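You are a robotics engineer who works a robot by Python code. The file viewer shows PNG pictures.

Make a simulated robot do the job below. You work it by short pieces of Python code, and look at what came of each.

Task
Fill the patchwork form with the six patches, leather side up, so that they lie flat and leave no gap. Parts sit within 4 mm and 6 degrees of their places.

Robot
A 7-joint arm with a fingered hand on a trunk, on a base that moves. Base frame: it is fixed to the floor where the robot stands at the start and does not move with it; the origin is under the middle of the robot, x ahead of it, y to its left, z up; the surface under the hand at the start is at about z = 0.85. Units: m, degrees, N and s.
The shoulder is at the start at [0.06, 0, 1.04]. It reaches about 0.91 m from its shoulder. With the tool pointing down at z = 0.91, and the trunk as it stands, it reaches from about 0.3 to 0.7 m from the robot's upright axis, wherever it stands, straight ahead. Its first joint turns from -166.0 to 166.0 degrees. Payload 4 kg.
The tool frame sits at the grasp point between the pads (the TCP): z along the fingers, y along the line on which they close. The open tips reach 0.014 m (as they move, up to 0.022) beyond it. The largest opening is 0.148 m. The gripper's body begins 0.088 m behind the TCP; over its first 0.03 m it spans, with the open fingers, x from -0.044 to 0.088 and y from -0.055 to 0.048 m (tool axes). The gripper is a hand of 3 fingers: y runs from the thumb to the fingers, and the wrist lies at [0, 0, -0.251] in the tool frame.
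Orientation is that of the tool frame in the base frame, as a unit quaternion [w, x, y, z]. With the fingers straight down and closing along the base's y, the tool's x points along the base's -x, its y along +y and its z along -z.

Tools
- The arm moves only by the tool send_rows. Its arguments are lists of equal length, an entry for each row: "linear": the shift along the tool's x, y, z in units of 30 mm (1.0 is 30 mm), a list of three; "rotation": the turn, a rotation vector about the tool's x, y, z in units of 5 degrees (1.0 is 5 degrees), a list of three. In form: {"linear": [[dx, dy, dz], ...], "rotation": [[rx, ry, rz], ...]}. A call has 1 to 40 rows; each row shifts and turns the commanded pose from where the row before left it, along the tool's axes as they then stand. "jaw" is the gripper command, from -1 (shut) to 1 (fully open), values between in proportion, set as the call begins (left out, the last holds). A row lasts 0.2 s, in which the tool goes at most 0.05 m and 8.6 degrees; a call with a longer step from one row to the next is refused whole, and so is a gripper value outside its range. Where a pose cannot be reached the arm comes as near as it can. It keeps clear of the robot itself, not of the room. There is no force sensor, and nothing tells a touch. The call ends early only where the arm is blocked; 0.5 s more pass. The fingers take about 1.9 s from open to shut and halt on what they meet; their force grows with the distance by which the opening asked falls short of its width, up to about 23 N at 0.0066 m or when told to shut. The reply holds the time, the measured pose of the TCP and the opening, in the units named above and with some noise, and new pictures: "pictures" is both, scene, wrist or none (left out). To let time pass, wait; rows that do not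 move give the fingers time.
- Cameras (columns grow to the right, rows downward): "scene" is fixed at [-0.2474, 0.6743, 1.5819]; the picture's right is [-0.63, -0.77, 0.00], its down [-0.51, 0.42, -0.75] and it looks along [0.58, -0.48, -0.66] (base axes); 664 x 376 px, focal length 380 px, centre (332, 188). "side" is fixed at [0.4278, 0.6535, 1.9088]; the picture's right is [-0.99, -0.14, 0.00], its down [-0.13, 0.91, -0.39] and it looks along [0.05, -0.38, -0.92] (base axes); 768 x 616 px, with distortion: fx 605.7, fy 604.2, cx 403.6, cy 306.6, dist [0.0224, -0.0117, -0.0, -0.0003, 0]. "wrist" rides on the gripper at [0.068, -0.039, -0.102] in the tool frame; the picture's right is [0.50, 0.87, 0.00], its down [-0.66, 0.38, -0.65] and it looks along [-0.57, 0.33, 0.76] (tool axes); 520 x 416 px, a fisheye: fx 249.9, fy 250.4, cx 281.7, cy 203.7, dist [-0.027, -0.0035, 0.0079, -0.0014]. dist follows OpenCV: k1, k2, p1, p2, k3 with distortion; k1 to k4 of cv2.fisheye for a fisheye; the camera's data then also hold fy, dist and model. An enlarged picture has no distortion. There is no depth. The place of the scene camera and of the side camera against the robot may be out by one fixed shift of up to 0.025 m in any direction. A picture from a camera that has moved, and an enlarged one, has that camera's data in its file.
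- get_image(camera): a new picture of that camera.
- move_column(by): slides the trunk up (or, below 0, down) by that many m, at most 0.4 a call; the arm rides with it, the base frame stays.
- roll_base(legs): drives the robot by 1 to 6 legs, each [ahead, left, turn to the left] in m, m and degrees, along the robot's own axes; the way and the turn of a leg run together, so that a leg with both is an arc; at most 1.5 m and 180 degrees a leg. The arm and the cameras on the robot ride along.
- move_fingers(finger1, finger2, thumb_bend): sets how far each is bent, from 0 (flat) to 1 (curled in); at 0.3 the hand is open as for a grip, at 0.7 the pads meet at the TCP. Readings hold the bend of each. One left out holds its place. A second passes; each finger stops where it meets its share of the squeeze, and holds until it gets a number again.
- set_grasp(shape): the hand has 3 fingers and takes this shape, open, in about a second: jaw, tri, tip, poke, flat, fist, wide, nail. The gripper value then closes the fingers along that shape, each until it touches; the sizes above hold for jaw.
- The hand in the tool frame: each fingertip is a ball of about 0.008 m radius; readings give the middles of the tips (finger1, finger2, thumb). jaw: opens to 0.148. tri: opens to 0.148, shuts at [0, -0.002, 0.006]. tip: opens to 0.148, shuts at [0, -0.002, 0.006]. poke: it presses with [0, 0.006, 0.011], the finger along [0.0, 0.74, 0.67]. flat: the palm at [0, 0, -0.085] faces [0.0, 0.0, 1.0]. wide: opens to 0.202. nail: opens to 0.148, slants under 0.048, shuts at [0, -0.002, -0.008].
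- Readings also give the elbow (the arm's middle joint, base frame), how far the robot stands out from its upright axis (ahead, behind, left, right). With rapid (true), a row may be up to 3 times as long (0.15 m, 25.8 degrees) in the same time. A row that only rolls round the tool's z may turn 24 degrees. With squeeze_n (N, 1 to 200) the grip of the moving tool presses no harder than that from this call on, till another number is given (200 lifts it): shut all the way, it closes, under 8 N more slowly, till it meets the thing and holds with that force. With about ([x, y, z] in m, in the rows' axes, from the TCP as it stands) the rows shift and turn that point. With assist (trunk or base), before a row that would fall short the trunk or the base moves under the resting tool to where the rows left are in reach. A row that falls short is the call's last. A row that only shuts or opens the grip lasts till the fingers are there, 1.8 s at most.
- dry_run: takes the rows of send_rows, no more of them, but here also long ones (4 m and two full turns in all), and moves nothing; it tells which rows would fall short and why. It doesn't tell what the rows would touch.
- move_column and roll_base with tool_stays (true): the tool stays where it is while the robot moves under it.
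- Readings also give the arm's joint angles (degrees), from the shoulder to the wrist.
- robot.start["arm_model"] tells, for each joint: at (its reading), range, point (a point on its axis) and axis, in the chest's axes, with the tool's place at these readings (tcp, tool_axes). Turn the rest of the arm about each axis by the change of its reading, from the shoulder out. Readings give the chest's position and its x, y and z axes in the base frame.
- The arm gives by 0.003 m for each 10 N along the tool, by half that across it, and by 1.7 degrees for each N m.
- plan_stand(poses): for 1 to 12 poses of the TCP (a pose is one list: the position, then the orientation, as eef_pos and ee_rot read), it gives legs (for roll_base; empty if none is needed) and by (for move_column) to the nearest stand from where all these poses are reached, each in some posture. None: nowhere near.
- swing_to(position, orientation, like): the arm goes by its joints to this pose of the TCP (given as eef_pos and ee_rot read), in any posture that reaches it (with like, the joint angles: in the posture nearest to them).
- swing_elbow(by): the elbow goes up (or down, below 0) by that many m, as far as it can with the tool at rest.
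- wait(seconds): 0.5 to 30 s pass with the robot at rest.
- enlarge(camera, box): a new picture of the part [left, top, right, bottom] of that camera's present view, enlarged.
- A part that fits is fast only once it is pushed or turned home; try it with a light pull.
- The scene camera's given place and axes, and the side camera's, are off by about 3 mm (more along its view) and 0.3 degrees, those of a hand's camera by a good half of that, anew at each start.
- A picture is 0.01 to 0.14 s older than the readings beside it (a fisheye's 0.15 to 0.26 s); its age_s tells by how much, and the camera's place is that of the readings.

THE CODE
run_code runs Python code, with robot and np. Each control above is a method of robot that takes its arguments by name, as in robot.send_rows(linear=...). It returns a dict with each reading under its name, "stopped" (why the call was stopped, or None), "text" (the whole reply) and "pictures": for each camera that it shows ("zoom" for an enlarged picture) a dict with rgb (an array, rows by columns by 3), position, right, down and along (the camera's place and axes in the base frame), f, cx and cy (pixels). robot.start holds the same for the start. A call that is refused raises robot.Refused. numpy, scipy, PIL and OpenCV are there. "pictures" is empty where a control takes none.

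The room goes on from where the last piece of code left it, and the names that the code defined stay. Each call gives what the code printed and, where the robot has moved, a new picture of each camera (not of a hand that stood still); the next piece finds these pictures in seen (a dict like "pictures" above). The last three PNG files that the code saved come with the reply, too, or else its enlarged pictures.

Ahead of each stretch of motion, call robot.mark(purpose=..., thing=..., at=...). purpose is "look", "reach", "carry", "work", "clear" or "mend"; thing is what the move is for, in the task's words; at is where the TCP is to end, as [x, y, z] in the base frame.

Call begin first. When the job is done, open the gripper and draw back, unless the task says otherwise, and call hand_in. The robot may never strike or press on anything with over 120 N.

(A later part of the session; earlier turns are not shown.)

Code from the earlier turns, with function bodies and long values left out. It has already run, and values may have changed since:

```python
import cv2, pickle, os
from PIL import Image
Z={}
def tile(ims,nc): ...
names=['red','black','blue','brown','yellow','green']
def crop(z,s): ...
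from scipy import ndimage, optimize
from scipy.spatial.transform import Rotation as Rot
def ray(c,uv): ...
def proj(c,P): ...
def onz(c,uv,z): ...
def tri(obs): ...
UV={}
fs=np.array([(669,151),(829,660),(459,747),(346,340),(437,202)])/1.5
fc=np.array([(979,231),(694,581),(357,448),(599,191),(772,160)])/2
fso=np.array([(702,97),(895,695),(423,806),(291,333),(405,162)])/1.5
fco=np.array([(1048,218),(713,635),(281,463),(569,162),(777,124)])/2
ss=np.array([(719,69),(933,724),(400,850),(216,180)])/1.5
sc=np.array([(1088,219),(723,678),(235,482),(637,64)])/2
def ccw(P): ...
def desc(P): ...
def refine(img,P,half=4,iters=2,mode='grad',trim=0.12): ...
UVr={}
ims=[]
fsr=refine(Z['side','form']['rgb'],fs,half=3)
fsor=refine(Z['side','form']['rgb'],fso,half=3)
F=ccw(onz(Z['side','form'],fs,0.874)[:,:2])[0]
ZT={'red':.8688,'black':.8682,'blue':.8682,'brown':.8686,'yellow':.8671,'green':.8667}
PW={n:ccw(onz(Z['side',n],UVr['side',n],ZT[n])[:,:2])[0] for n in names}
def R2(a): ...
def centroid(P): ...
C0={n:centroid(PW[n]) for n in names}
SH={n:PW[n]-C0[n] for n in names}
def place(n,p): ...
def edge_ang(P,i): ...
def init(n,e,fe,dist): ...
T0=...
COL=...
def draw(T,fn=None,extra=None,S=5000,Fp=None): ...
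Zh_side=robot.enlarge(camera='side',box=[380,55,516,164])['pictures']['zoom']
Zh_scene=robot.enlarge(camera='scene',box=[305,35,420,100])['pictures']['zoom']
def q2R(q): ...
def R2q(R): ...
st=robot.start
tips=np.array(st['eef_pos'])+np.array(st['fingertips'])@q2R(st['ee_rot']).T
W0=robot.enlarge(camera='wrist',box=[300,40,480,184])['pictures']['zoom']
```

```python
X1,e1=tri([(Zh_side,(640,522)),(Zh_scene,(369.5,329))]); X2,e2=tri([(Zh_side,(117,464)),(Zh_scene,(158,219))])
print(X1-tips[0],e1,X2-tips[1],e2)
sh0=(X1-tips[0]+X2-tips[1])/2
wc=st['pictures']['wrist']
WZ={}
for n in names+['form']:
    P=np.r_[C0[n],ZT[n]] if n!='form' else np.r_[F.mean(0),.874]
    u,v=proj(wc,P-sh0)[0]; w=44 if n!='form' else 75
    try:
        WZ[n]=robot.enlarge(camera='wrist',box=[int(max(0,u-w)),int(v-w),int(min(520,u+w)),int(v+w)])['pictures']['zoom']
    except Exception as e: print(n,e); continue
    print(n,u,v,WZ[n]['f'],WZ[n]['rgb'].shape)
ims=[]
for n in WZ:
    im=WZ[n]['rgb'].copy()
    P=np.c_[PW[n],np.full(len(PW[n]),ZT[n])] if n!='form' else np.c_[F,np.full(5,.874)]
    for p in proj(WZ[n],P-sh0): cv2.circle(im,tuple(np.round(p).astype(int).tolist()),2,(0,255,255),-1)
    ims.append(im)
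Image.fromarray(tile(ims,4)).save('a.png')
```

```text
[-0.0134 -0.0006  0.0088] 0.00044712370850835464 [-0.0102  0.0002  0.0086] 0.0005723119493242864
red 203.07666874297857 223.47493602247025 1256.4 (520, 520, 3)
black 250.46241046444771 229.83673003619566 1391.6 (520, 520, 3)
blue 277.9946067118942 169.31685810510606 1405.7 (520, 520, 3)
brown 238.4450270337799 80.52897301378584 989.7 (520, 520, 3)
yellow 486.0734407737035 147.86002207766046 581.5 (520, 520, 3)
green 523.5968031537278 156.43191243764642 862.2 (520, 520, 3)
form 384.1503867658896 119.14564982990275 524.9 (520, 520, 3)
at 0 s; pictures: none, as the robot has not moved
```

View /workdir/runs/start0/a.png

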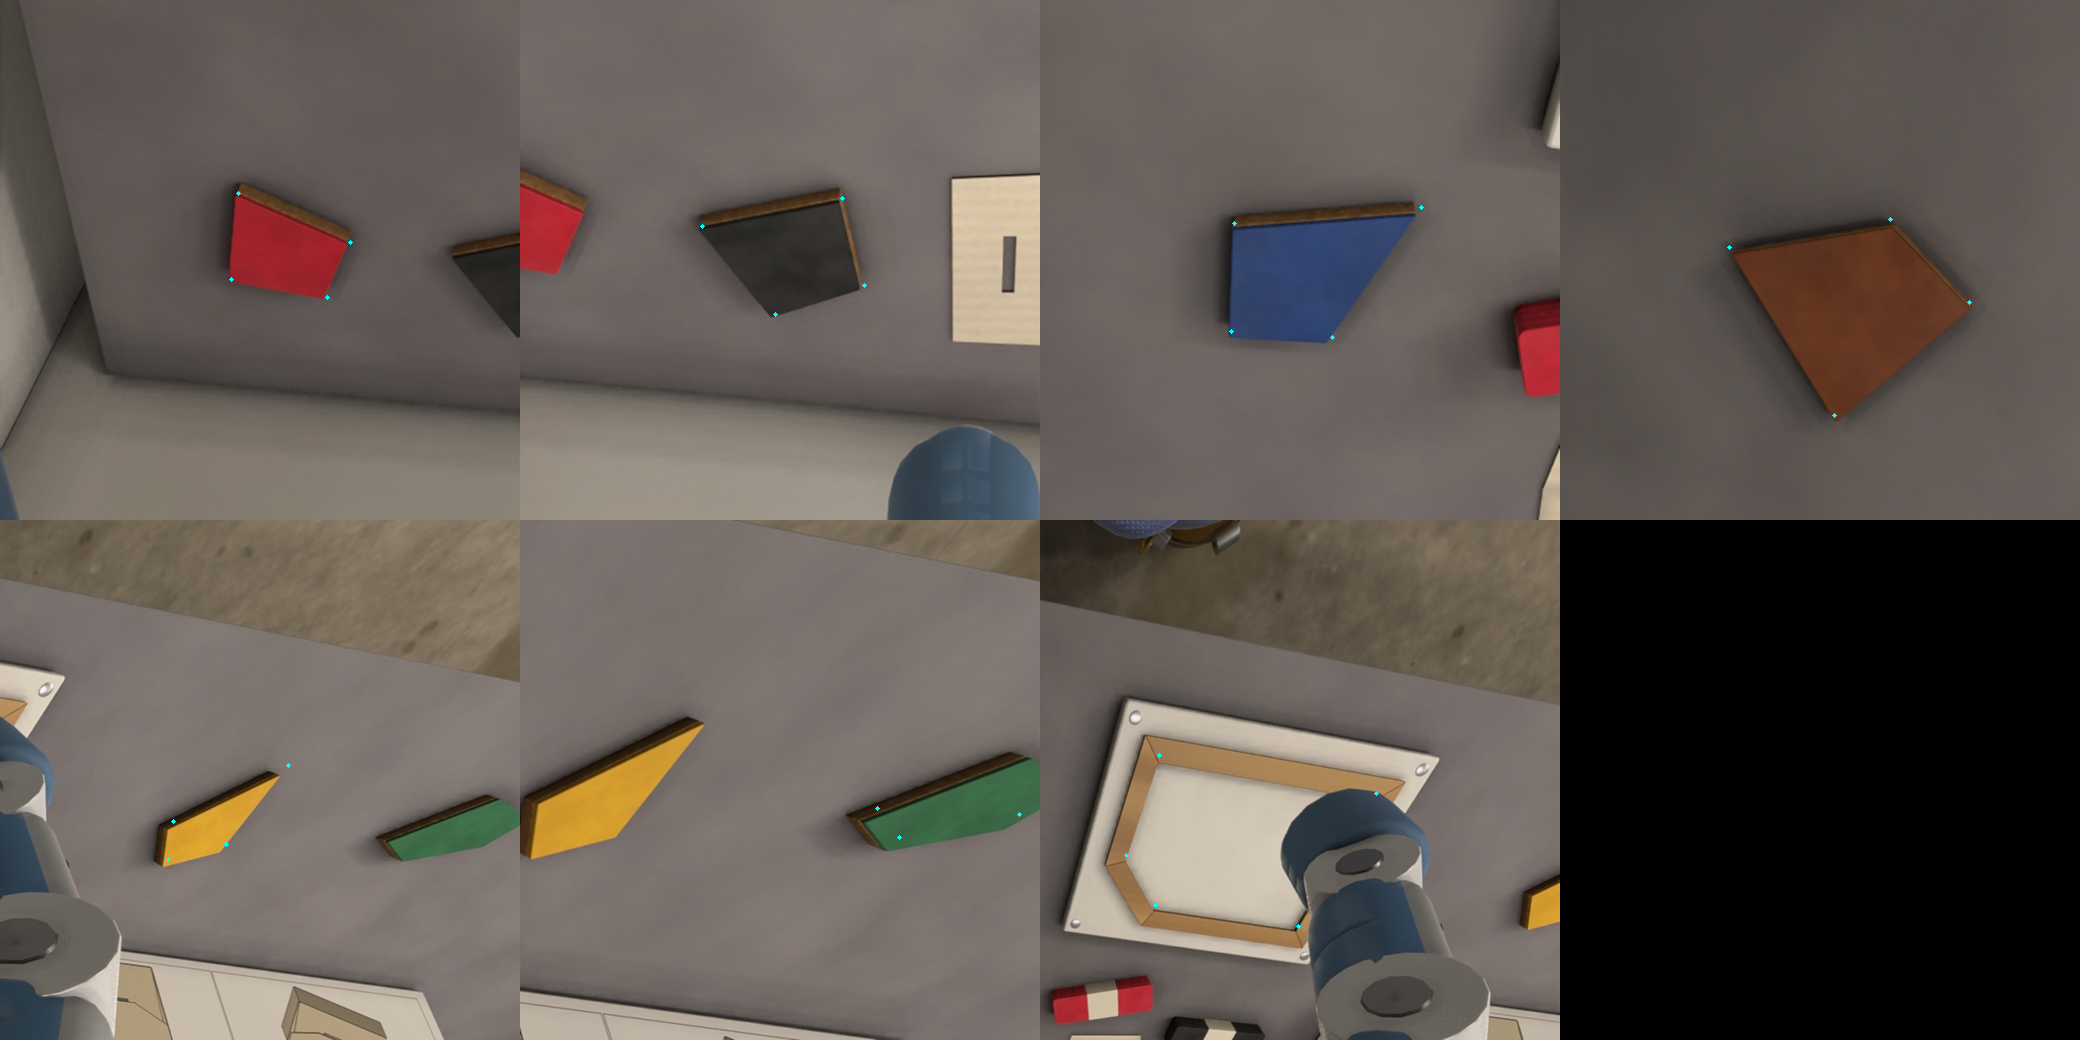

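```python
# index corners in ccw order
def order_like(cam,uv,P3):
    pr=proj(cam,P3); return np.array([uv[np.argmin(np.linalg.norm(uv-p,axis=1))] for p in pr])
OBS=[]  # (kind, picid, cam, uv, pointid, sigma_px)
for n in names:
    P3=np.c_[PW[n],np.full(len(PW[n]),ZT[n])]
    for cam in('side','scene'):
        uv=order_like(Z[cam,n],UVr[cam,n] if not(cam=='scene' and n in('black','brown')) else UV[cam,n],P3)
        for i,p in enumerate(uv): OBS.append((cam,None,Z[cam,n],p,(n,i),1.2))
F3=np.c_[F,np.full(5,.874)]
Fo=onz(Z['side','form'],fso,.874); Fo3=np.array([Fo[np.argmin(np.linalg.norm(Fo-p,axis=1))] for p in F3])
S3=onz(Z['side','form'],ss,.871)
for cam,a,b,c in(('side',fs,fso,ss),('scene',fc,fco,sc)):
    for nm,uv,P3 in(('F',a,F3),('Fo',b,Fo3),('S',c,S3)):
        for i,p in enumerate(order_like(Z[cam,'form'],uv,P3)): OBS.append((cam,None,Z[cam,'form'],p,(nm,i),1.0))
wman={'red':[(237,195),(349,243),(325,299),(229,283)],'black':[(702-520,228),(840-520,200),(861-520,289),(772-520,317)],
 'blue':[(1233-1040,229),(1417-1040,214),(1328-1040,343),(1230-1040,337)],'brown':[(1733-1560,255),(1892-1560,227),(1970-1560,310),(1838-1560,421)],
 'yellow':[(168,828-520),(280,774-520),(220,852-520),(163,867-520)]}
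ims=[]
for n,uv in wman.items():
    uv=refine(WZ[n]['rgb'],uv,half=2,iters=1)
    P3=np.c_[PW[n],np.full(len(PW[n]),ZT[n])]-sh0
    uv=order_like(WZ[n],uv,P3)
    for i,p in enumerate(uv): OBS.append(('wrist',0,WZ[n],p,(n,i),1.0))
    im=cv2.resize(WZ[n]['rgb'][130:430,130:430],None,fx=2,fy=2,interpolation=cv2.INTER_CUBIC)
    for p in uv: cv2.circle(im,tuple(np.round((p-130)*2+.5).astype(int).tolist()),2,(0,255,255),-1)
    ims.append(im)
Image.fromarray(tile(ims,3)).save('d.png')
Image.fromarray(cv2.resize(WZ['form']['rgb'][150:470,0:420],None,fx=3,fy=3,interpolation=cv2.INTER_CUBIC)).save('e.png')
Image.fromarray(tile([cv2.resize(crop(Z['scene',n],130),None,fx=2,fy=2,interpolation=cv2.INTER_CUBIC) for n in names],3)).save('f.png')
```

```text
at 0 s; pictures: d.png, e.png, f.png
```

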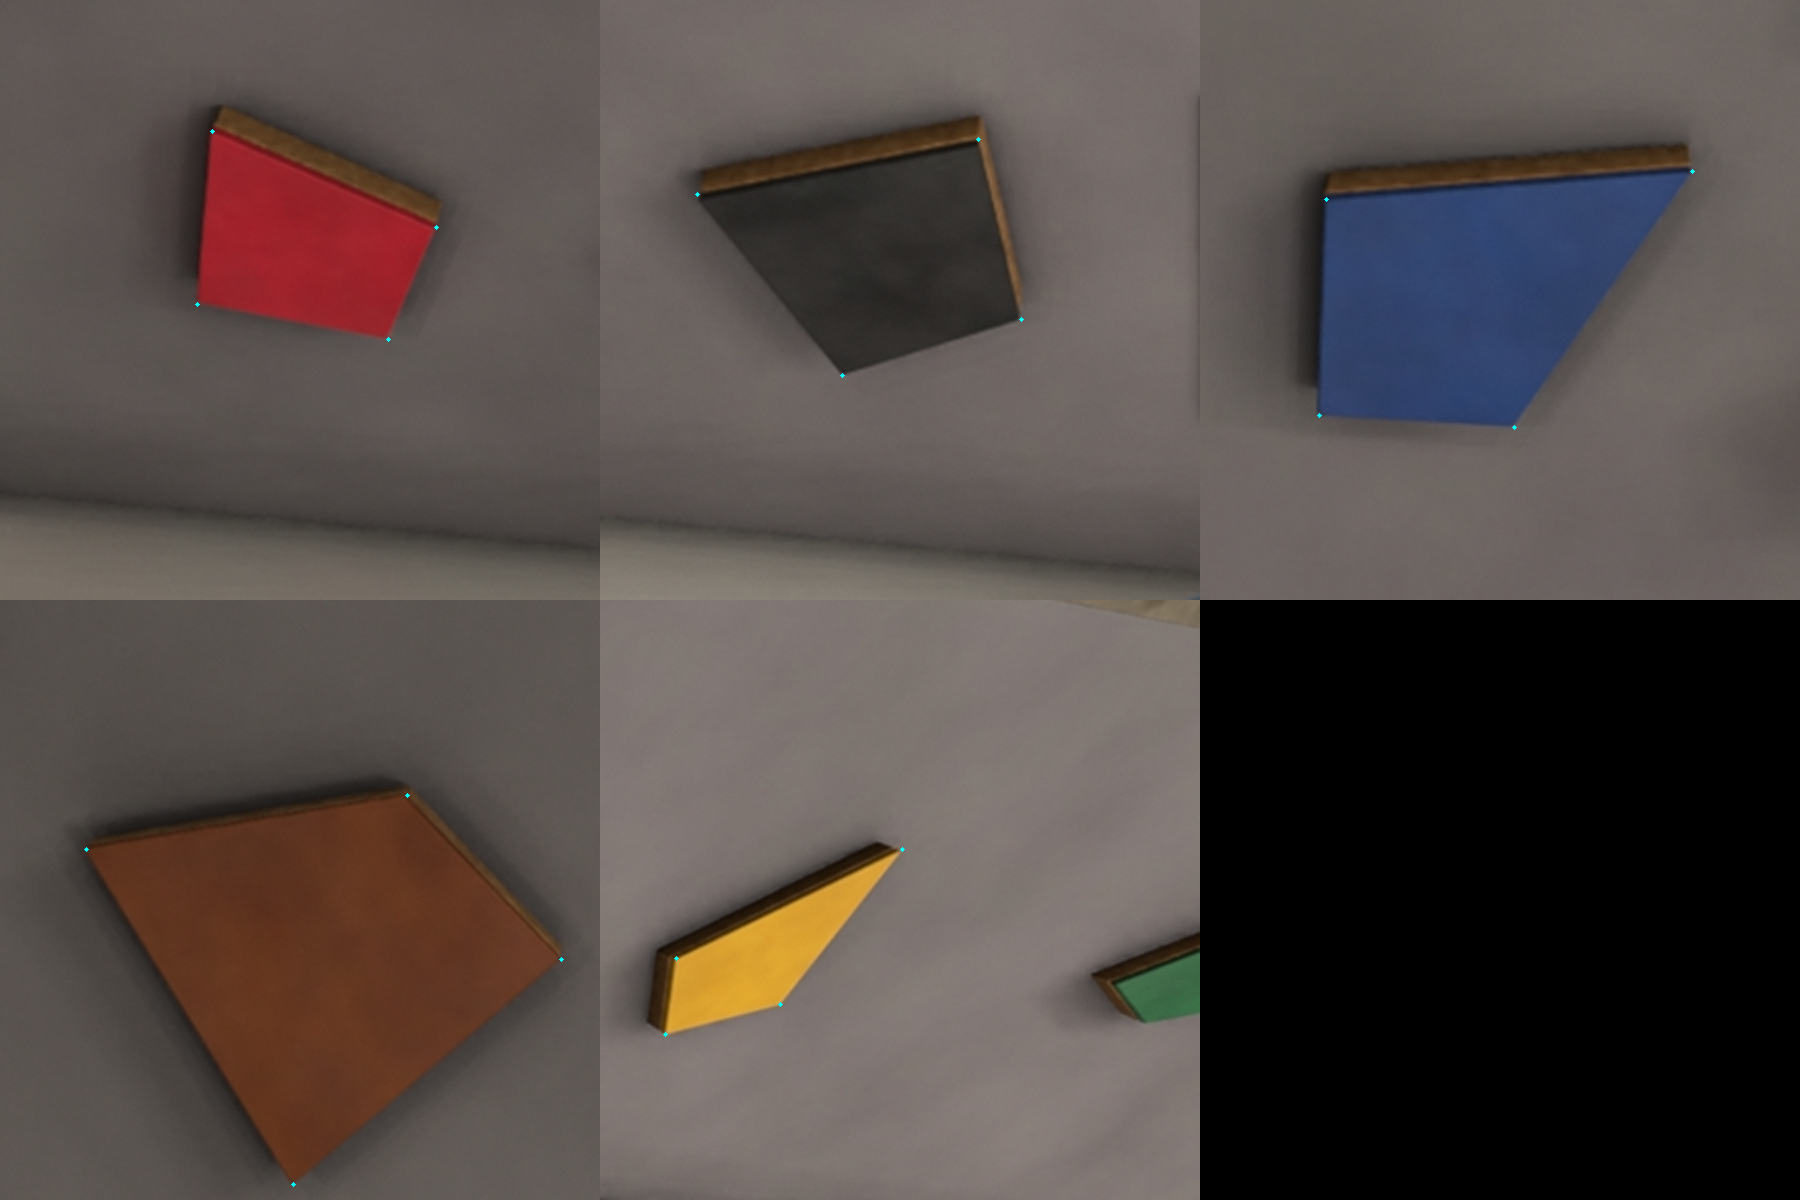

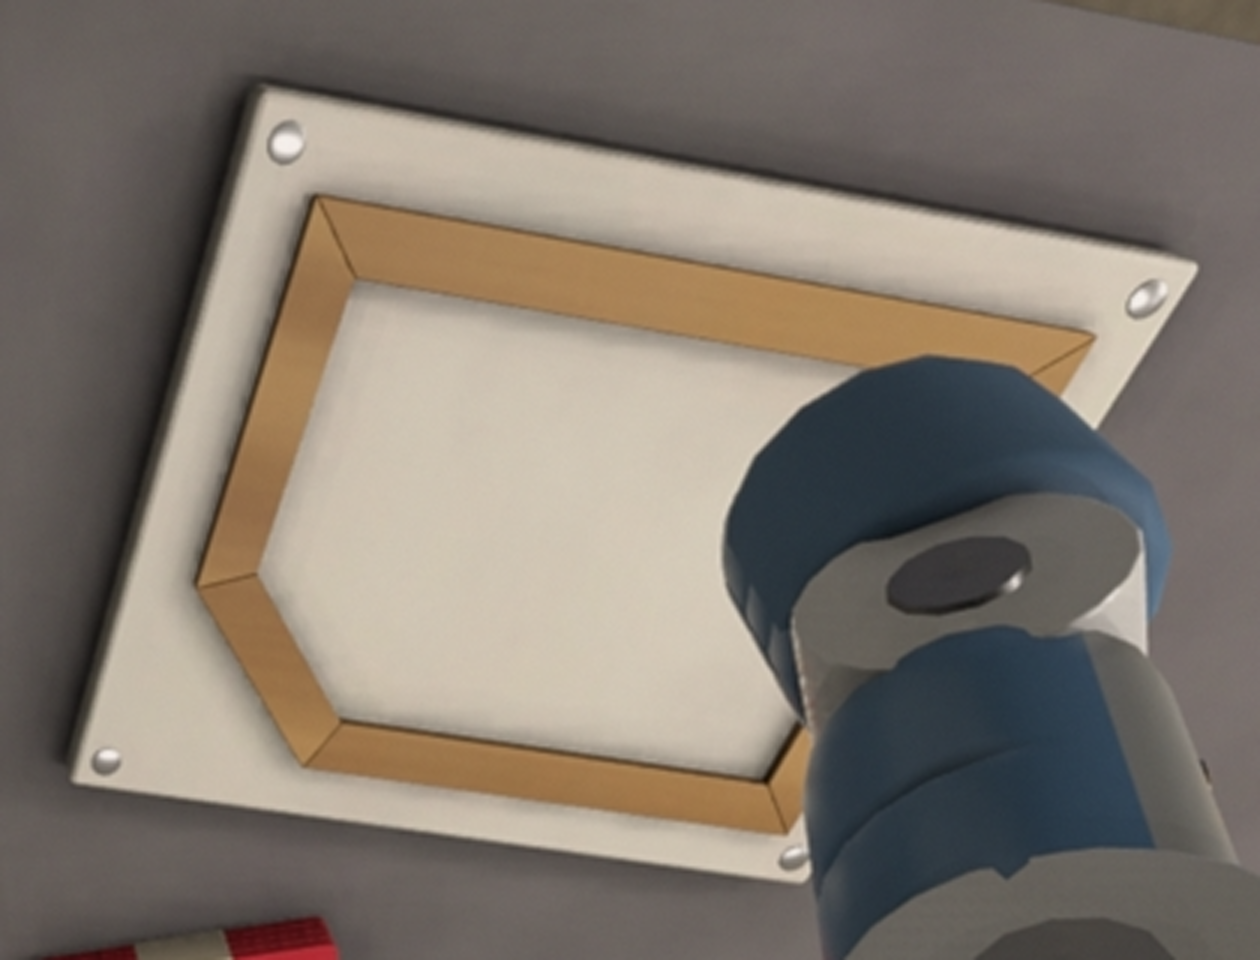

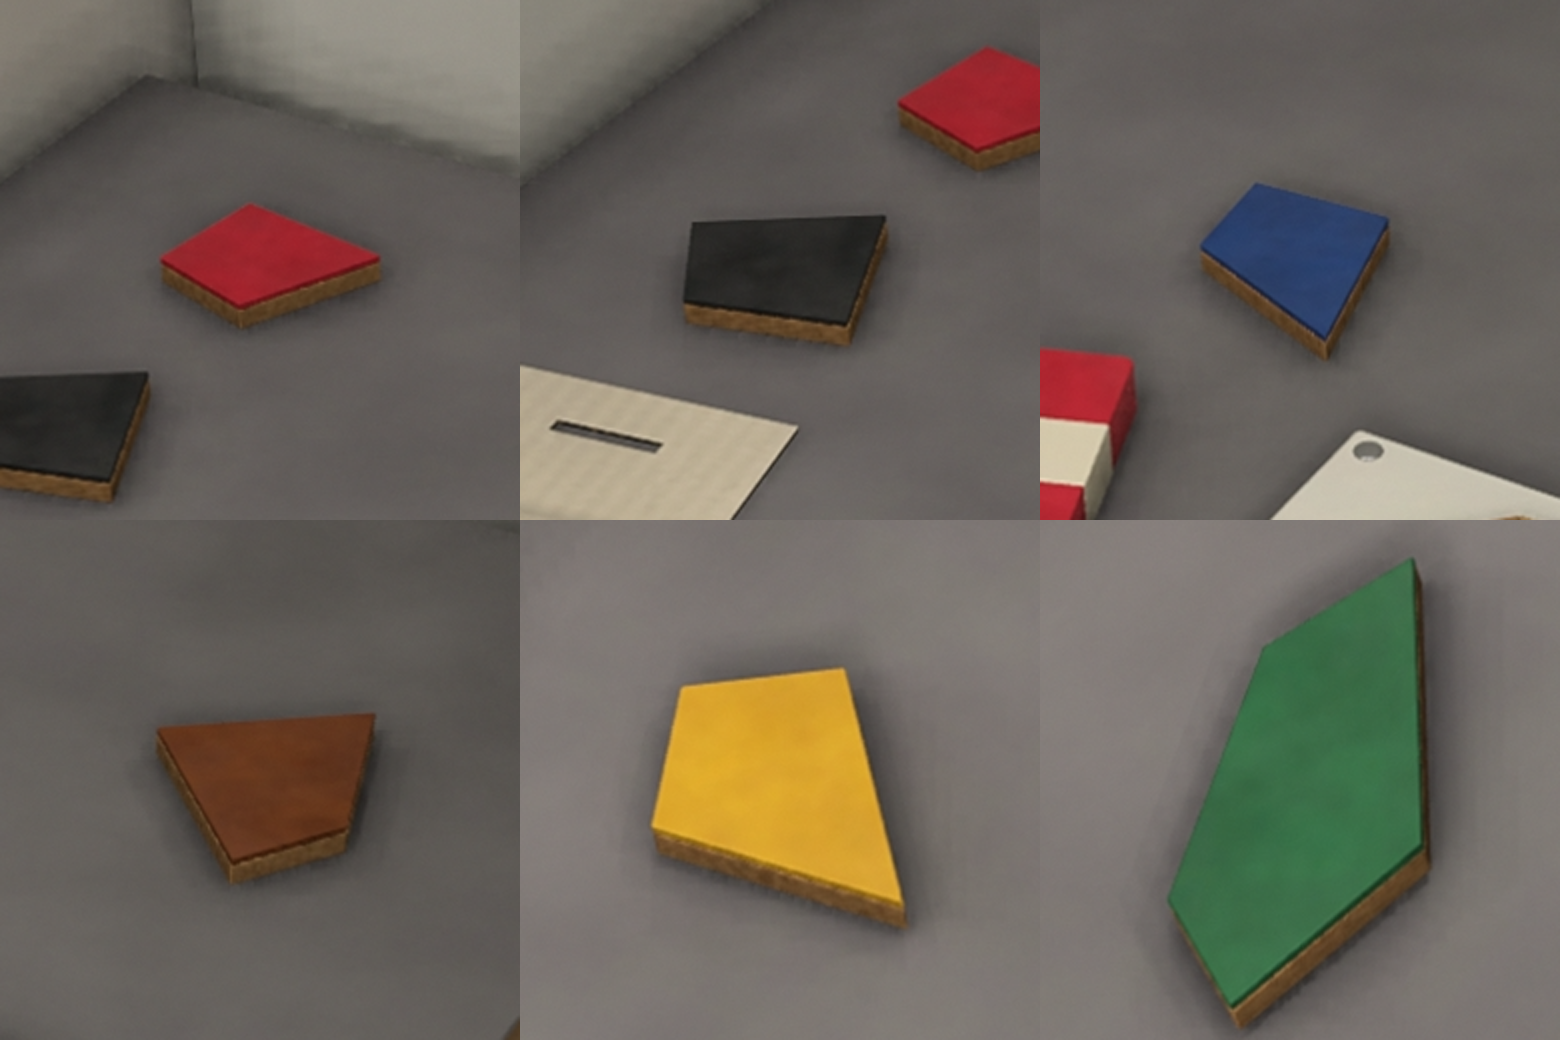

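```python
for nm,P3,pts in(('F',F3,[(356,277),(258,573),(343,721),(768,782)]),('Fo',Fo3,[(317,196),(196,587),(304,767),(788,833),(1096,336)]),('S',S3,[(286,142),(1146,297),(106,760),(793,857)])):
    pr=proj(WZ['form'],P3-sh0)
    for p in pts:
        uv=(np.array(p)+.5)/3-.5+[0,150]; i=int(np.argmin(np.linalg.norm(pr-uv,axis=1)))
        OBS.append(('wrist',0,WZ['form'],uv,(nm,i),0.6))
KNOWN=[('side',Zh_side,(640,522),tips[0]),('side',Zh_side,(117,464),tips[1]),('scene',Zh_scene,(369.5,329),tips[0]),('scene',Zh_scene,(158,219),tips[1]),('scene',Zh_scene,(454.5,197),tips[2])]
def corr(c,dp,dr):
    A=np.array([c['right'],c['down'],c['along']]).T
    U,_,Vt=np.linalg.svd(A); A=U@Vt
    B=A@Rot.from_rotvec(dr).as_matrix(); d=dict(c)
    d['position']=c['position']+A@dp; d['right'],d['down'],d['along']=B.T; return d
CAL={}
def camfix(kind,c,cal=None):
    cal=cal or CAL
    d=corr(c,cal[kind][:3],cal[kind][3:])
    if kind!='wrist': d['position']=d['position']+cal['shift']
    return d
def bundle(verbose=True):
    global CAL,PT,ZZ
    ids=sorted({o[4] for o in OBS}); pics=sorted({o[1] for o in OBS if o[1] is not None})
    grp=lambda i:'patch' if i[0] in names else ('rim' if i[0] in('F','Fo') else ('screw' if i[0]=='S' else 'placed'))
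    gs=['patch','rim','screw','placed']
    xy0=[]
    for i in ids:
        o=[o for o in OBS if o[4]==i][0]; xy0.append(onz(o[2],o[3],.868)[0,:2]-sh0[:2])
    x0=np.r_[-sh0,np.zeros(18),.859,.865,.862,.87,np.zeros(6*len(pics)),np.ravel(xy0)]
    bycam={}
    for o in OBS: bycam.setdefault(id(o[2]),[]).append(o)
    def unpack(x):
        cal={'shift':x[:3],'side':x[3:9],'scene':x[9:15],'wrist':x[15:21]}; zz=dict(zip(gs,x[21:25]))
        pp=x[25:25+6*len(pics)].reshape(-1,6); xy=x[25+6*len(pics):].reshape(-1,2)
        return cal,zz,pp,{i:np.r_[xy[k],zz[grp(i)]] for k,i in enumerate(ids)}
    def res(x,show=False):
        cal,zz,pp,pt=unpack(x); r=[]
        for os_ in bycam.values():
            k,pid,c=os_[0][:3]; c=camfix(k,c,cal)
            if pid is not None: q=pp[pics.index(pid)]; c=corr(c,q[:3],q[3:])
            e=(proj(c,[pt[o[4]] for o in os_])-np.array([o[3] for o in os_]))
            if show: print(k,pid,os_[0][4][0],np.round(np.sqrt((e**2).mean()),2),end=' | ')
            r.append((e/np.array([o[5] for o in os_])[:,None]).ravel())
        for k,c,uv,P in KNOWN:
            e=proj(camfix(k,c,cal),P)[0]-uv; r.append(e/3.5)
            if show: print('tip',np.round(e,1),end=' ')
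        r.append(cal['shift']/.015)
        for k in('side','scene'): r.append(cal[k]/[.002,.002,.004,.004,.004,.004])
        r.append(cal['wrist']/[.0012,.0012,.002,.0025,.0025,.0025])
        r.append((pp/[.0003,.0003,.0003,.001,.001,.001]).ravel()); r.append([(zz['placed']-.87)/.02])
        return np.concatenate(r)
    s=optimize.least_squares(res,x0,loss='soft_l1',x_scale=1e-3)
    CAL,ZZ,pp,PT=unpack(s.x)
    if verbose:
        res(s.x,True); print('\n',{k:np.round(v*1000,2) for k,v in CAL.items()},ZZ)
        cov=np.linalg.inv(s.jac.T@s.jac); print('sd z',np.sqrt(np.diag(cov))[21:25]*1000,'sd xy',np.sqrt(np.diag(cov))[25+6*len(pics):][:4]*1000); print(np.round(pp*1000,2))
bundle()
def getP(n): return np.array([PT[k] for k in sorted(PT) if k[0]==n])
for n in names+['F','Fo']: print(n,centroid(getP(n)[:,:2])); desc(getP(n)[:,:2])
# thickness
for n,i,top,bot in(('red',0,(242,305),(242,329)),('black',1,(847,319),(848,347)),('blue',2,(1325,335),(1326,360)),('brown',3,(232,858),(233,884)),('yellow',4,(903,900),(906,929)),('green',5,(1232,1000),(1240,1030))):
    c=camfix('scene',Z['scene',n]); f=lambda p:(np.array(p)-[520*(i%3),520*(i//3)])/2+[332-130,188-130]
    P=onz(c,f(top),ZZ['patch'])[0]; hs=np.linspace(0,.015,151); e=[np.linalg.norm(proj(c,P-[0,0,h])[0]-f(bot)) for h in hs]; print(n,hs[np.argmin(e)],min(e))
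c=camfix('scene',Z['scene','form'])
for top,bot in(((713,635),(713,644)),((772,160),(772,168)),((599,191),(599,198)),((281,463),(282,472)),((738,708),(738,742))):
    P=onz(c,np.array(top)/2,ZZ['rim'])[0]; e=[np.linalg.norm(proj(c,P-[0,0,h])[0]-np.array(bot)/2) for h in hs]; print(hs[np.argmin(e)],min(e))
sd=camfix('side',st['pictures']['side']); sn=camfix('scene',st['pictures']['scene'])
print('table',onz(sd,[(451,122),(610,614),(210,162),(270,614)],.85))
```

```text
side None red 0.36 | scene None red 0.36 | side None black 0.46 | scene None black 0.6 | side None blue 0.56 | scene None blue 0.6 | side None brown 0.43 | scene None brown 0.44 | side None yellow 0.15 | scene None yellow 0.15 | side None green 0.73 | scene None green 1.05 | side None F 0.35 | scene None F 0.49 | wrist 0 red 0.4 | wrist 0 black 1.12 | wrist 0 blue 0.66 | wrist 0 brown 0.27 | wrist 0 yellow 0.22 | wrist 0 F 0.19 | tip [-2.5 -0.6] tip [ 7.7 -1.4] tip [-1.  -0.5] tip [3.4 0.9] tip [-2.   1.7] 
 {'shift': array([14.51, -2.03, -7.86]), 'side': array([ 1.25, -0.47,  1.98, -2.18,  0.13,  2.7 ]), 'scene': array([-1.64, -0.38,  1.11, -2.28, -0.12,  3.29]), 'wrist': array([-0.3 , -0.68, -1.49,  1.09,  1.71, -2.1 ])} {'patch': np.float64(0.8602533195486108), 'rim': np.float64(0.8669548288189097), 'screw': np.float64(0.863472790529318), 'placed': np.float64(0.87)}
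sd z [ 1.8209  1.7673  1.7901 20.    ] sd xy [1.0487 1.043  1.107  1.1359]
[[-0.02 -0.04 -0.03  0.16  0.23 -0.27]]
red [0.8107 0.0084]
  area 2040 len [38.5 49.6 53.3 41.1] ang [99.3 98.7 72.2 89.9]
black [0.7739 0.1099]
  area 2581 len [41.4 49.8 57.3 56.6] ang [ 89.8 108.   81.3  80.9]
blue [0.6059 0.0857]
  area 1980 len [55.7 57.3 40.9 32.7] ang [115.3  55.2  99.4  90. ]
brown [ 0.4929 -0.0462]
  area 2623 len [63.1 34.2 54.7 60.2] ang [ 80.9  81.1 126.9  71.2]
yellow [0.312  0.4406]
  area 1848 len [34.6 54.  60.5 32.3] ang [ 99.3 108.9  52.6  99.3]
green [0.2267 0.5925]
  area 2056 len [46.5 24.  38.2 55.2 28. ] ang [135.  134.7  80.1 125.1  65.1]
F [0.4159 0.1937]
  area 13905 len [ 47.3 115.8  96.9 149.1  63.6] ang [134.8 135.1  89.9  90.2  90. ]
Fo [0.4155 0.1938]
  area 20872 len [ 58.6 134.6 123.2 175.8  82.3] ang [134.8 134.9  90.1  90.1  90.1]
red 0.008199999999999999 1.0202729484133548
black 0.0093 1.0374296625407748
blue 0.0081 0.12276256600063519
brown 0.0084 1.1994375111519895
yellow 0.009 0.9545889579995345
green 0.0095 2.129576845284858
0.0029999999999999996 0.1358152081123997
0.0027999999999999995 0.0862357399820009
0.0024 0.17474249913890302
0.0029999999999999996 0.07248276852326752
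0.011399999999999999 0.421394776866052
table [[ 0.4591 -0.2252  0.85  ]
 [ 0.117   0.682   0.85  ]
 [ 0.9447 -0.0539  0.85  ]
 [ 0.6358  0.7533  0.85  ]]
at 0 s; pictures: none, as the robot has not moved
```

```python
def update_shapes():
    global F,C0,SH
    F=getP('F')[:,:2]
    C0={n:centroid(getP(n)[:,:2]) for n in names}; SH={n:getP(n)[:,:2]-C0[n] for n in names}
update_shapes()
RIM={'green':[(0,0),(1,1),(4,4)],'yellow':[(3,1)],'black':[(3,1),(0,2)],'red':[(2,2),(3,3)],'brown':[(0,3)],'blue':[(2,3),(3,4)]}
ADJ=[('black',1,'red',1),('black',2,'yellow',0),('black',2,'brown',3),('red',0,'brown',3),('yellow',1,'brown',2),('yellow',2,'green',2),('yellow',2,'blue',1),('brown',1,'blue',1),('green',3,'blue',0)]
def nrm(P,i):
    d=P[(i+1)%len(P)]-P[i]; d=d/np.linalg.norm(d); return np.array([d[1],-d[0]])
def gap_pair(A,i,B,j):
    a0,a1=A[i],A[(i+1)%len(A)]; L=np.linalg.norm(a1-a0); d=(a1-a0)/L; n=nrm(A,i)
    b0,b1=B[j],B[(j+1)%len(B)]; t=np.array([(b1-a0)@d,(b0-a0)@d]); g=np.array([(b1-a0)@n,(b0-a0)@n])
    return np.interp([max(0,t[0]),min(L,t[1])],t,g)
def gaps(T,Fp=None):
    Fp=F if Fp is None else Fp
    P={n:place(n,T[n]) for n in T}; G={}
    for n in T:
        for e,fe in RIM[n]: G[n,'rim%d'%fe]=np.array([-(P[n][k%len(P[n])]-Fp[fe])@nrm(Fp,fe) for k in(e,e+1)])
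    for a,i,b,j in ADJ:
        if a in T and b in T: G[a,b]=gap_pair(P[a],i,P[b],j)
    return G
T0={'green':init('green',0,0,0),'yellow':init('yellow',3,1,.025),'black':init('black',3,1,.059),'red':init('red',3,3,0),'brown':init('brown',0,3,.043),'blue':init('blue',3,4,0)}
def layout(grim=None):
    def res(x):
        T={n:x[3*i:3*i+3] for i,n in enumerate(names)}
        return np.concatenate([(v-(x[18] if not k[1].startswith('rim') or grim is None else grim))*1000 for k,v in gaps(T).items()])
    s=optimize.least_squares(res,np.r_[np.concatenate([T0[n] for n in names]),.001])
    return {n:s.x[3*i:3*i+3] for i,n in enumerate(names)},s.x[18]
TE,g=layout(); print(g)
for k,v in gaps(TE).items(): print(k,np.round(v*1000,2))
for n in names: print(n,C0[n],TE[n][:2],round((np.degrees(TE[n][2])+180)%360-180,1))
RB=.009
def sdist(P,p):
    best=(1e9,None,None,None)
    for i in range(len(P)):
        a,b=P[i],P[(i+1)%len(P)]; L=np.linalg.norm(b-a); d=(b-a)/L; t=(p-a)@d; q=a+np.clip(t,0,L)*d; ds=np.linalg.norm(p-q)
        if ds<best[0]: best=(ds,i,q,min(t,L-t))
    inside=all((p-P[i])@nrm(P,i)<0 for i in range(len(P)))
    return (-best[0] if inside else best[0],)+best[1:]
def grasp(n,psi):
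    P=SH[n]; U=[np.array([np.cos(psi+k*2*np.pi/3),np.sin(psi+k*2*np.pi/3)]) for k in range(3)]
    s=optimize.least_squares(lambda x:[(sdist(P,x[:2]+x[2]*u)[0]-RB)*1000 for u in U],[0,0,.033]); x=s.x
    out=[sdist(P,x[:2]+x[2]*u) for u in U]; Q=np.array([o[2] for o in out]); N=np.array([(x[:2]+x[2]*u-q)/RB for u,q in zip(U,Q)])
    # least friction angle for a squeeze: forces through one point
    def fa(c):
        D=Q-c; D/=np.linalg.norm(D,axis=1)[:,None]; inside=min(D[k][0]*D[(k+1)%3][1]-D[k][1]*D[(k+1)%3][0] for k in range(3))
        return np.degrees(np.arccos(np.clip((D*N).sum(1),-1,1))).max()+max(0,.35-inside)*200
    m=optimize.minimize(fa,x[:2],method='Nelder-Mead',options=dict(initial_simplex=[x[:2],x[:2]+[.004,0],x[:2]+[0,.004]],xatol=1e-5))
    dev=[np.degrees(np.arccos(np.clip(N[k]@U[k],-1,1))) for k in range(3)]
    return dict(c=x[:2],r=x[2],edges=[o[1] for o in out],margin=[o[3] for o in out],dev=dev,fa=m.fun,Q=Q,tips=np.array([x[:2]+x[2]*u for u in U]))
for n in names:
    print(n)
    for ps in range(0,120,6):
        g=grasp(n,np.radians(ps))
        if min(g['margin'])>.003: print('  ',ps,g['edges'],'r %.1f'%(g['r']*1000),'off',np.round(g['c']*1000,1),'marg',np.round(np.array(g['margin'])*1000),'dev',np.round(g['dev']),'fa %.0f'%g['fa'])
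draw(TE,'a.png');
```

```text
0.0009472338427572007
('red', 'rim2') [0.99 0.91]
('red', 'rim3') [0.67 0.83]
('black', 'rim1') [0.78 0.74]
('black', 'rim2') [0.96 1.01]
('blue', 'rim3') [0.95 0.96]
('blue', 'rim4') [0.9  0.89]
('brown', 'rim3') [1.08 1.08]
('yellow', 'rim1') [1.02 1.11]
('green', 'rim0') [1.13 0.8 ]
('green', 'rim1') [0.94 0.97]
('green', 'rim4') [1.07 0.98]
('black', 'red') [0.75 0.76]
('black', 'yellow') [0.95 0.95]
('black', 'brown') [0.91 0.93]
('red', 'brown') [0.99 1.02]
('yellow', 'brown') [1.1  1.09]
('yellow', 'green') [1.22 0.86]
('yellow', 'blue') [0.91 0.94]
('brown', 'blue') [1.06 0.76]
('green', 'blue') [0.83 1.08]
red [0.8107 0.0084] [0.3766 0.232 ] -171.8
black [0.7739 0.1099] [0.4233 0.2435] 57.2
blue [0.6059 0.0857] [0.4138 0.1374] -94.3
brown [ 0.4929 -0.0462] [0.3949 0.1845] 135.4
yellow [0.312  0.4406] [0.4397 0.1976] 52.7
green [0.2267 0.5925] [0.4531 0.1566] -67.6
red
   30 [3, 1, 2] r 33.6 off [-0.2  2.7] marg [ 8.  3. 22.] dev [16. 26. 13.] fa 10
   36 [3, 1, 2] r 33.4 off [1.  3.5] marg [ 4.  6. 26.] dev [22. 20.  7.] fa 2
   72 [0, 1, 2] r 34.5 off [2.4 0.9] marg [ 5. 20.  5.] dev [22. 16. 29.] fa 13
black
   0 [3, 1, 2] r 36.8 off [ 3.3 -0.9] marg [ 5. 14. 16.] dev [36.  7. 15.] fa 21
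   102 [1, 2, 3] r 35.7 off [0.4 2. ] marg [ 4. 26. 15.] dev [25.  3. 18.] fa 6
   108 [1, 2, 3] r 35.6 off [1.3 1.1] marg [ 8. 26. 12.] dev [19.  3. 24.] fa 5
   114 [1, 2, 3] r 36.0 off [2.3 0.1] marg [11. 21.  8.] dev [13.  9. 30.] fa 13
blue
   60 [0, 1, 2] r 33.0 off [-2.  -0.4] marg [ 4. 17. 17.] dev [31. 35.  4.] fa 26
   66 [0, 1, 2] r 32.0 off [-0.3 -1.1] marg [ 5. 22. 20.] dev [25. 29. 10.] fa 18
   72 [0, 1, 2] r 31.4 off [ 1.4 -1.8] marg [ 7. 27. 16.] dev [19. 23. 16.] fa 10
   78 [0, 1, 2] r 31.2 off [ 3.  -2.4] marg [ 9. 26. 11.] dev [13. 17. 22.] fa 1
   84 [0, 1, 2] r 31.3 off [ 4.6 -3.1] marg [10. 21.  7.] dev [ 7. 11. 28.] fa 7
brown
   66 [0, 2, 3] r 35.1 off [ 0.1 -3.4] marg [28.  4. 17.] dev [ 0. 32. 21.] fa 23
   72 [0, 2, 3] r 34.1 off [ 0.5 -2.4] marg [31.  7. 22.] dev [ 6. 26. 15.] fa 16
   78 [0, 2, 3] r 33.6 off [ 0.9 -1.4] marg [28. 10. 27.] dev [12. 20.  9.] fa 7
   84 [0, 2, 3] r 33.5 off [ 1.3 -0.4] marg [24. 13. 29.] dev [18. 14.  3.] fa 1
   90 [0, 2, 3] r 33.7 off [1.6 0.6] marg [21. 16. 24.] dev [24.  8.  3.] fa 9
   96 [0, 2, 3] r 34.3 off [2.  1.6] marg [18. 18. 20.] dev [30.  2.  9.] fa 17
   102 [0, 2, 3] r 35.3 off [2.4 2.7] marg [14. 22. 15.] dev [36.  4. 15.] fa 25
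   108 [0, 2, 3] r 36.8 off [2.8 3.8] marg [10. 25. 10.] dev [42. 10. 21.] fa 32
   114 [0, 2, 3] r 38.9 off [3.3 5. ] marg [ 6. 26.  4.] dev [48. 16. 27.] fa 39
yellow
   24 [0, 1, 2] r 30.8 off [3.5 2. ] marg [ 7. 25. 12.] dev [26. 23. 16.] fa 3
   30 [0, 1, 2] r 31.0 off [1.2 2.1] marg [12. 24. 11.] dev [20. 29. 22.] fa 12
   36 [0, 1, 2] r 31.6 off [-1.2  2.1] marg [17. 19. 10.] dev [14. 35. 28.] fa 20
   42 [0, 1, 2] r 32.6 off [-3.7  2.2] marg [13. 13.  9.] dev [ 8. 41. 34.] fa 28
   48 [0, 1, 2] r 34.0 off [-6.3  2.2] marg [7. 7. 8.] dev [ 2. 47. 40.] fa 35
   102 [1, 2, 3] r 31.8 off [4.3 0.5] marg [ 3. 27.  9.] dev [19. 26. 13.] fa 13
   108 [1, 2, 3] r 31.4 off [6.  0.8] marg [ 5. 28.  5.] dev [13. 20. 19.] fa 5
green
   0 [0, 1, 3] r 32.6 off [-6.1  9.1] marg [11.  6.  4.] dev [44. 31.  4.] fa 24
   30 [0, 2, 3] r 30.1 off [-9.9  4.9] marg [20.  7. 18.] dev [14. 39. 26.] fa 21
   36 [0, 2, 3] r 29.9 off [-7.7  2. ] marg [21. 13. 24.] dev [ 8. 33. 32.] fa 13
   42 [0, 2, 3] r 30.1 off [-5.5 -1. ] marg [21. 19. 25.] dev [ 2. 27. 38.] fa 17
   48 [0, 2, 3] r 30.6 off [-3.2 -3.9] marg [22. 13. 19.] dev [ 4. 21. 44.] fa 25
   54 [0, 2, 3] r 31.5 off [-0.9 -7.1] marg [22.  7. 13.] dev [10. 15. 50.] fa 33
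   84 [0, 3, 4] r 30.9 off [11.6 -9.4] marg [18. 11.  6.] dev [40. 40. 35.] fa 27
   90 [0, 3, 4] r 32.2 off [ 8.8 -4.7] marg [10.  8. 13.] dev [46. 34. 29.] fa 20
   114 [1, 3, 0] r 33.3 off [-1.1  6.9] marg [10.  6.  4.] dev [25. 10. 50.] fa 32
at 0 s; pictures: a.png
```

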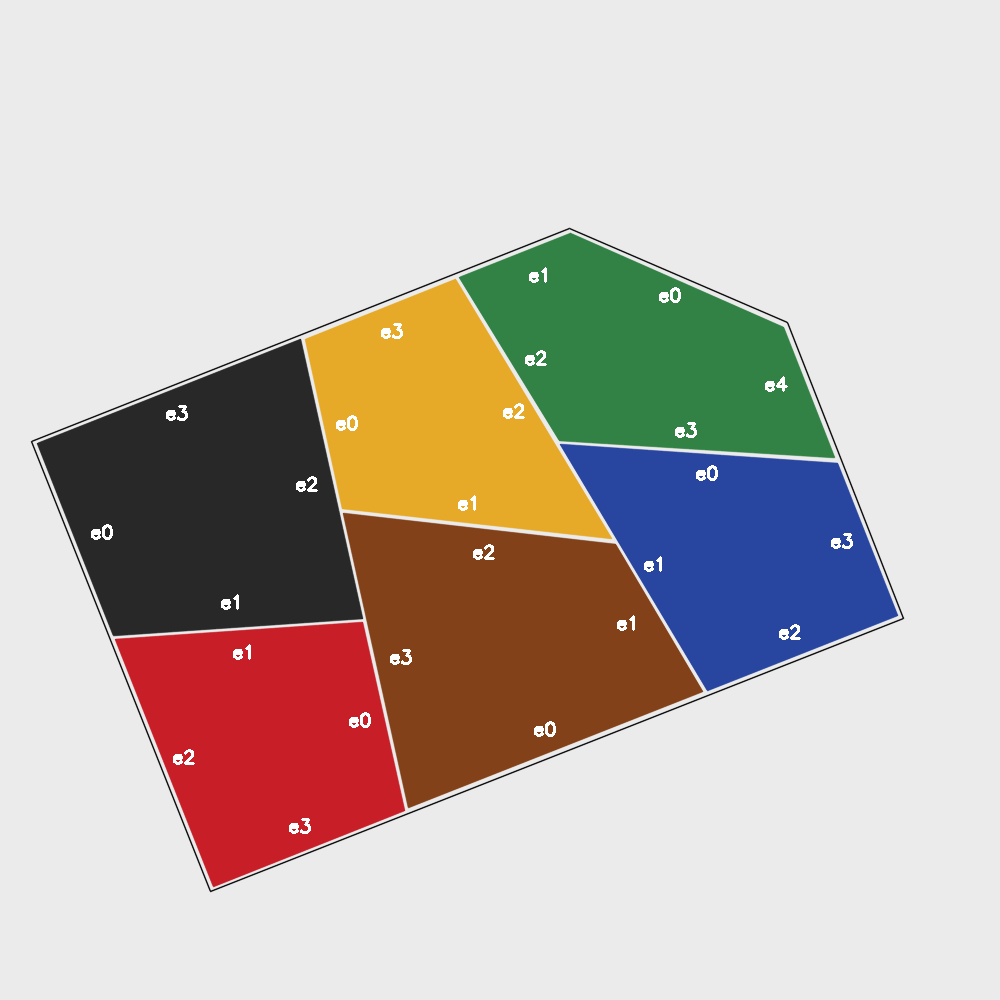

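```python
def Rdown(al):
    a=np.radians(al); return np.array([[np.cos(a),np.sin(a),0],[np.sin(a),-np.cos(a),0],[0,0,-1.]])
ROT={n:(np.degrees(TE[n][2])+180)%360-180 for n in names}
AP={'blue':228,'brown':114,'red':186,'black':138,'green':186,'yellow':178}
poses=[]
for n,a in AP.items():
    poses.append([*map(float,C0[n]),.873,*R2q(Rdown(a))]); poses.append([*map(float,TE[n][:2]),.89,*R2q(Rdown(a+ROT[n]))])
r=robot.plan_stand(poses=poses); print(r['text'])
r=robot.plan_stand(poses=poses[4:6]); print(r['text'])
AM=st['arm_model']
def fk(q):
    R=np.eye(3); p=np.zeros(3); pts=[]
    for i in range(7):
        ax=np.array(AM['axis'][i]); ax/=np.linalg.norm(ax); c=np.array(AM['point'][i]); pts.append(R@c+p)
        Ri=Rot.from_rotvec(ax*np.radians(q[i]-AM['at'][i])).as_matrix(); p=p+R@(c-Ri@c); R=R@Ri
    return R@np.array(AM['tcp'])+p,R@np.array(AM['tool_axes']).T,pts
lo,hi=np.array(AM['range']).T
def ik(p,R,chest,q0=None):
    q0=np.array(AM['at'] if q0 is None else q0,float); q0=np.clip(q0,lo+.1,hi-.1)
    def res(q):
        a,b,_=fk(q); return np.r_[(a+chest-p)*1000,Rot.from_matrix(b@R.T).as_rotvec()*300,q[2]*.002]
    s=optimize.least_squares(res,q0,bounds=(lo,hi)); return s.x,np.linalg.norm(s.fun[:6])
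for ch in([.105,-.0,1.04],[.12,0,1.04],[.12,0,1.10]):
    print(ch)
    for ps,n in zip(poses,np.repeat(list(AP),2)):
        q,e=ik(np.array(ps[:3]),q2R(ps[3:]),np.array(ch)); print('  ',n,np.round(q),round(e,1))
a=robot.enlarge(camera='side',box=[490,170,768,450]); b=robot.enlarge(camera='scene',box=[300,130,664,376]); c=robot.enlarge(camera='wrist',box=[190,0,430,90])
```

```text
legs: [[0.225, 0.075, 0.0]]
by: -0.2
legs: [[0.225, 0.0, 0.0], [0.0, 0.0, -15.0]]
by: 0.1
[0.105, -0.0, 1.04]
   blue [ -11.   28.    0.  106.   -0.   46. -127.] 0.0
   blue [-29.   4.   0. 139.  -0.  38. -15.] 0.0
   brown [  8.  12.  -0. 131.  -0.  37. -32.] 0.0
   brown [ -39.    5.    0.  137.   -0.   38. -121.] 0.0
   red [ -1.  65.  -0.  35.  -0.  79. -95.] 0.0
   red [-48.   8.  -0. 133.  -0.  39. 123.] 0.0
   black [-10.  57.   0.  52.  -0.  71. -38.] 0.0
   black [-43.  13.   0. 125.  -0.  41. -62.] 0.0
   green [-84.  51.   0.  63.   0.  66. -12.] 0.0
   green [-29.  10.   0. 130.  -0.  40.   0.] 0.0
   yellow [-72.  30.   0. 102.  -0.  48. -16.] 0.0
   yellow [ -36.   11.    0.  128.   -0.   40. -105.] 0.0
[0.12, 0, 1.04]
   blue [ -11.   26.    0.  109.   -0.   45. -127.] 0.0
   blue [-30.   2.   0. 141.  -0.  37. -13.] 0.0
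   brown [  8.  11.  -0. 134.  -0.  36. -32.] 0.0
   brown [ -41.    3.    0.  139.   -0.   38. -119.] 0.0
   red [ -1.  60.  -0.  46.  -0.  74. -95.] 0.0
   red [-50.   6.  -0. 135.  -0.  39. 125.] 0.0
   black [-10.  53.   0.  59.  -0.  68. -38.] 0.0
   black [-45.  12.   0. 127.  -0.  41. -60.] 0.0
   green [-85.  51.   0.  63.   0.  66. -11.] 0.0
   green [-30.   8.   0. 133.  -0.  39.   1.] 0.0
   yellow [-73.  29.   0. 103.  -0.  47. -15.] 0.0
   yellow [ -37.   10.    0.  131.   -0.   40. -103.] 0.0
[0.12, 0, 1.1]
   blue [ -11.   33.    0.  111.   -0.   36. -127.] 0.0
   blue [-30.  12.   0. 144.  -0.  24. -13.] 0.0
   brown [  8.  20.  -0. 136.  -0.  24. -32.] 0.0
   brown [ -41.   14.    0.  142.   -0.   25. -119.] 0.0
   red [ -1.  64.   0.  49.  -0.  67. -95.] 0.0
   red [-50.  16.  -0. 138.  -0.  26. 125.] 0.0
   black [-10.  58.   0.  62.  -0.  61. -38.] 0.0
   black [-45.  20.   0. 130.  -0.  30. -60.] 0.0
   green [-85.  56.   0.  65.   0.  59. -11.] 0.0
   green [-30.  17.   0. 136.  -0.  27.   1.] 0.0
   yellow [-73.  36.   0. 105.  -0.  39. -15.] 0.0
   yellow [ -37.   18.    0.  133.   -0.   28. -103.] 0.0
at 0 s; pictures: scene, wrist, side, 031_zoom.png, 032_zoom.png, 033_zoom.png
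```

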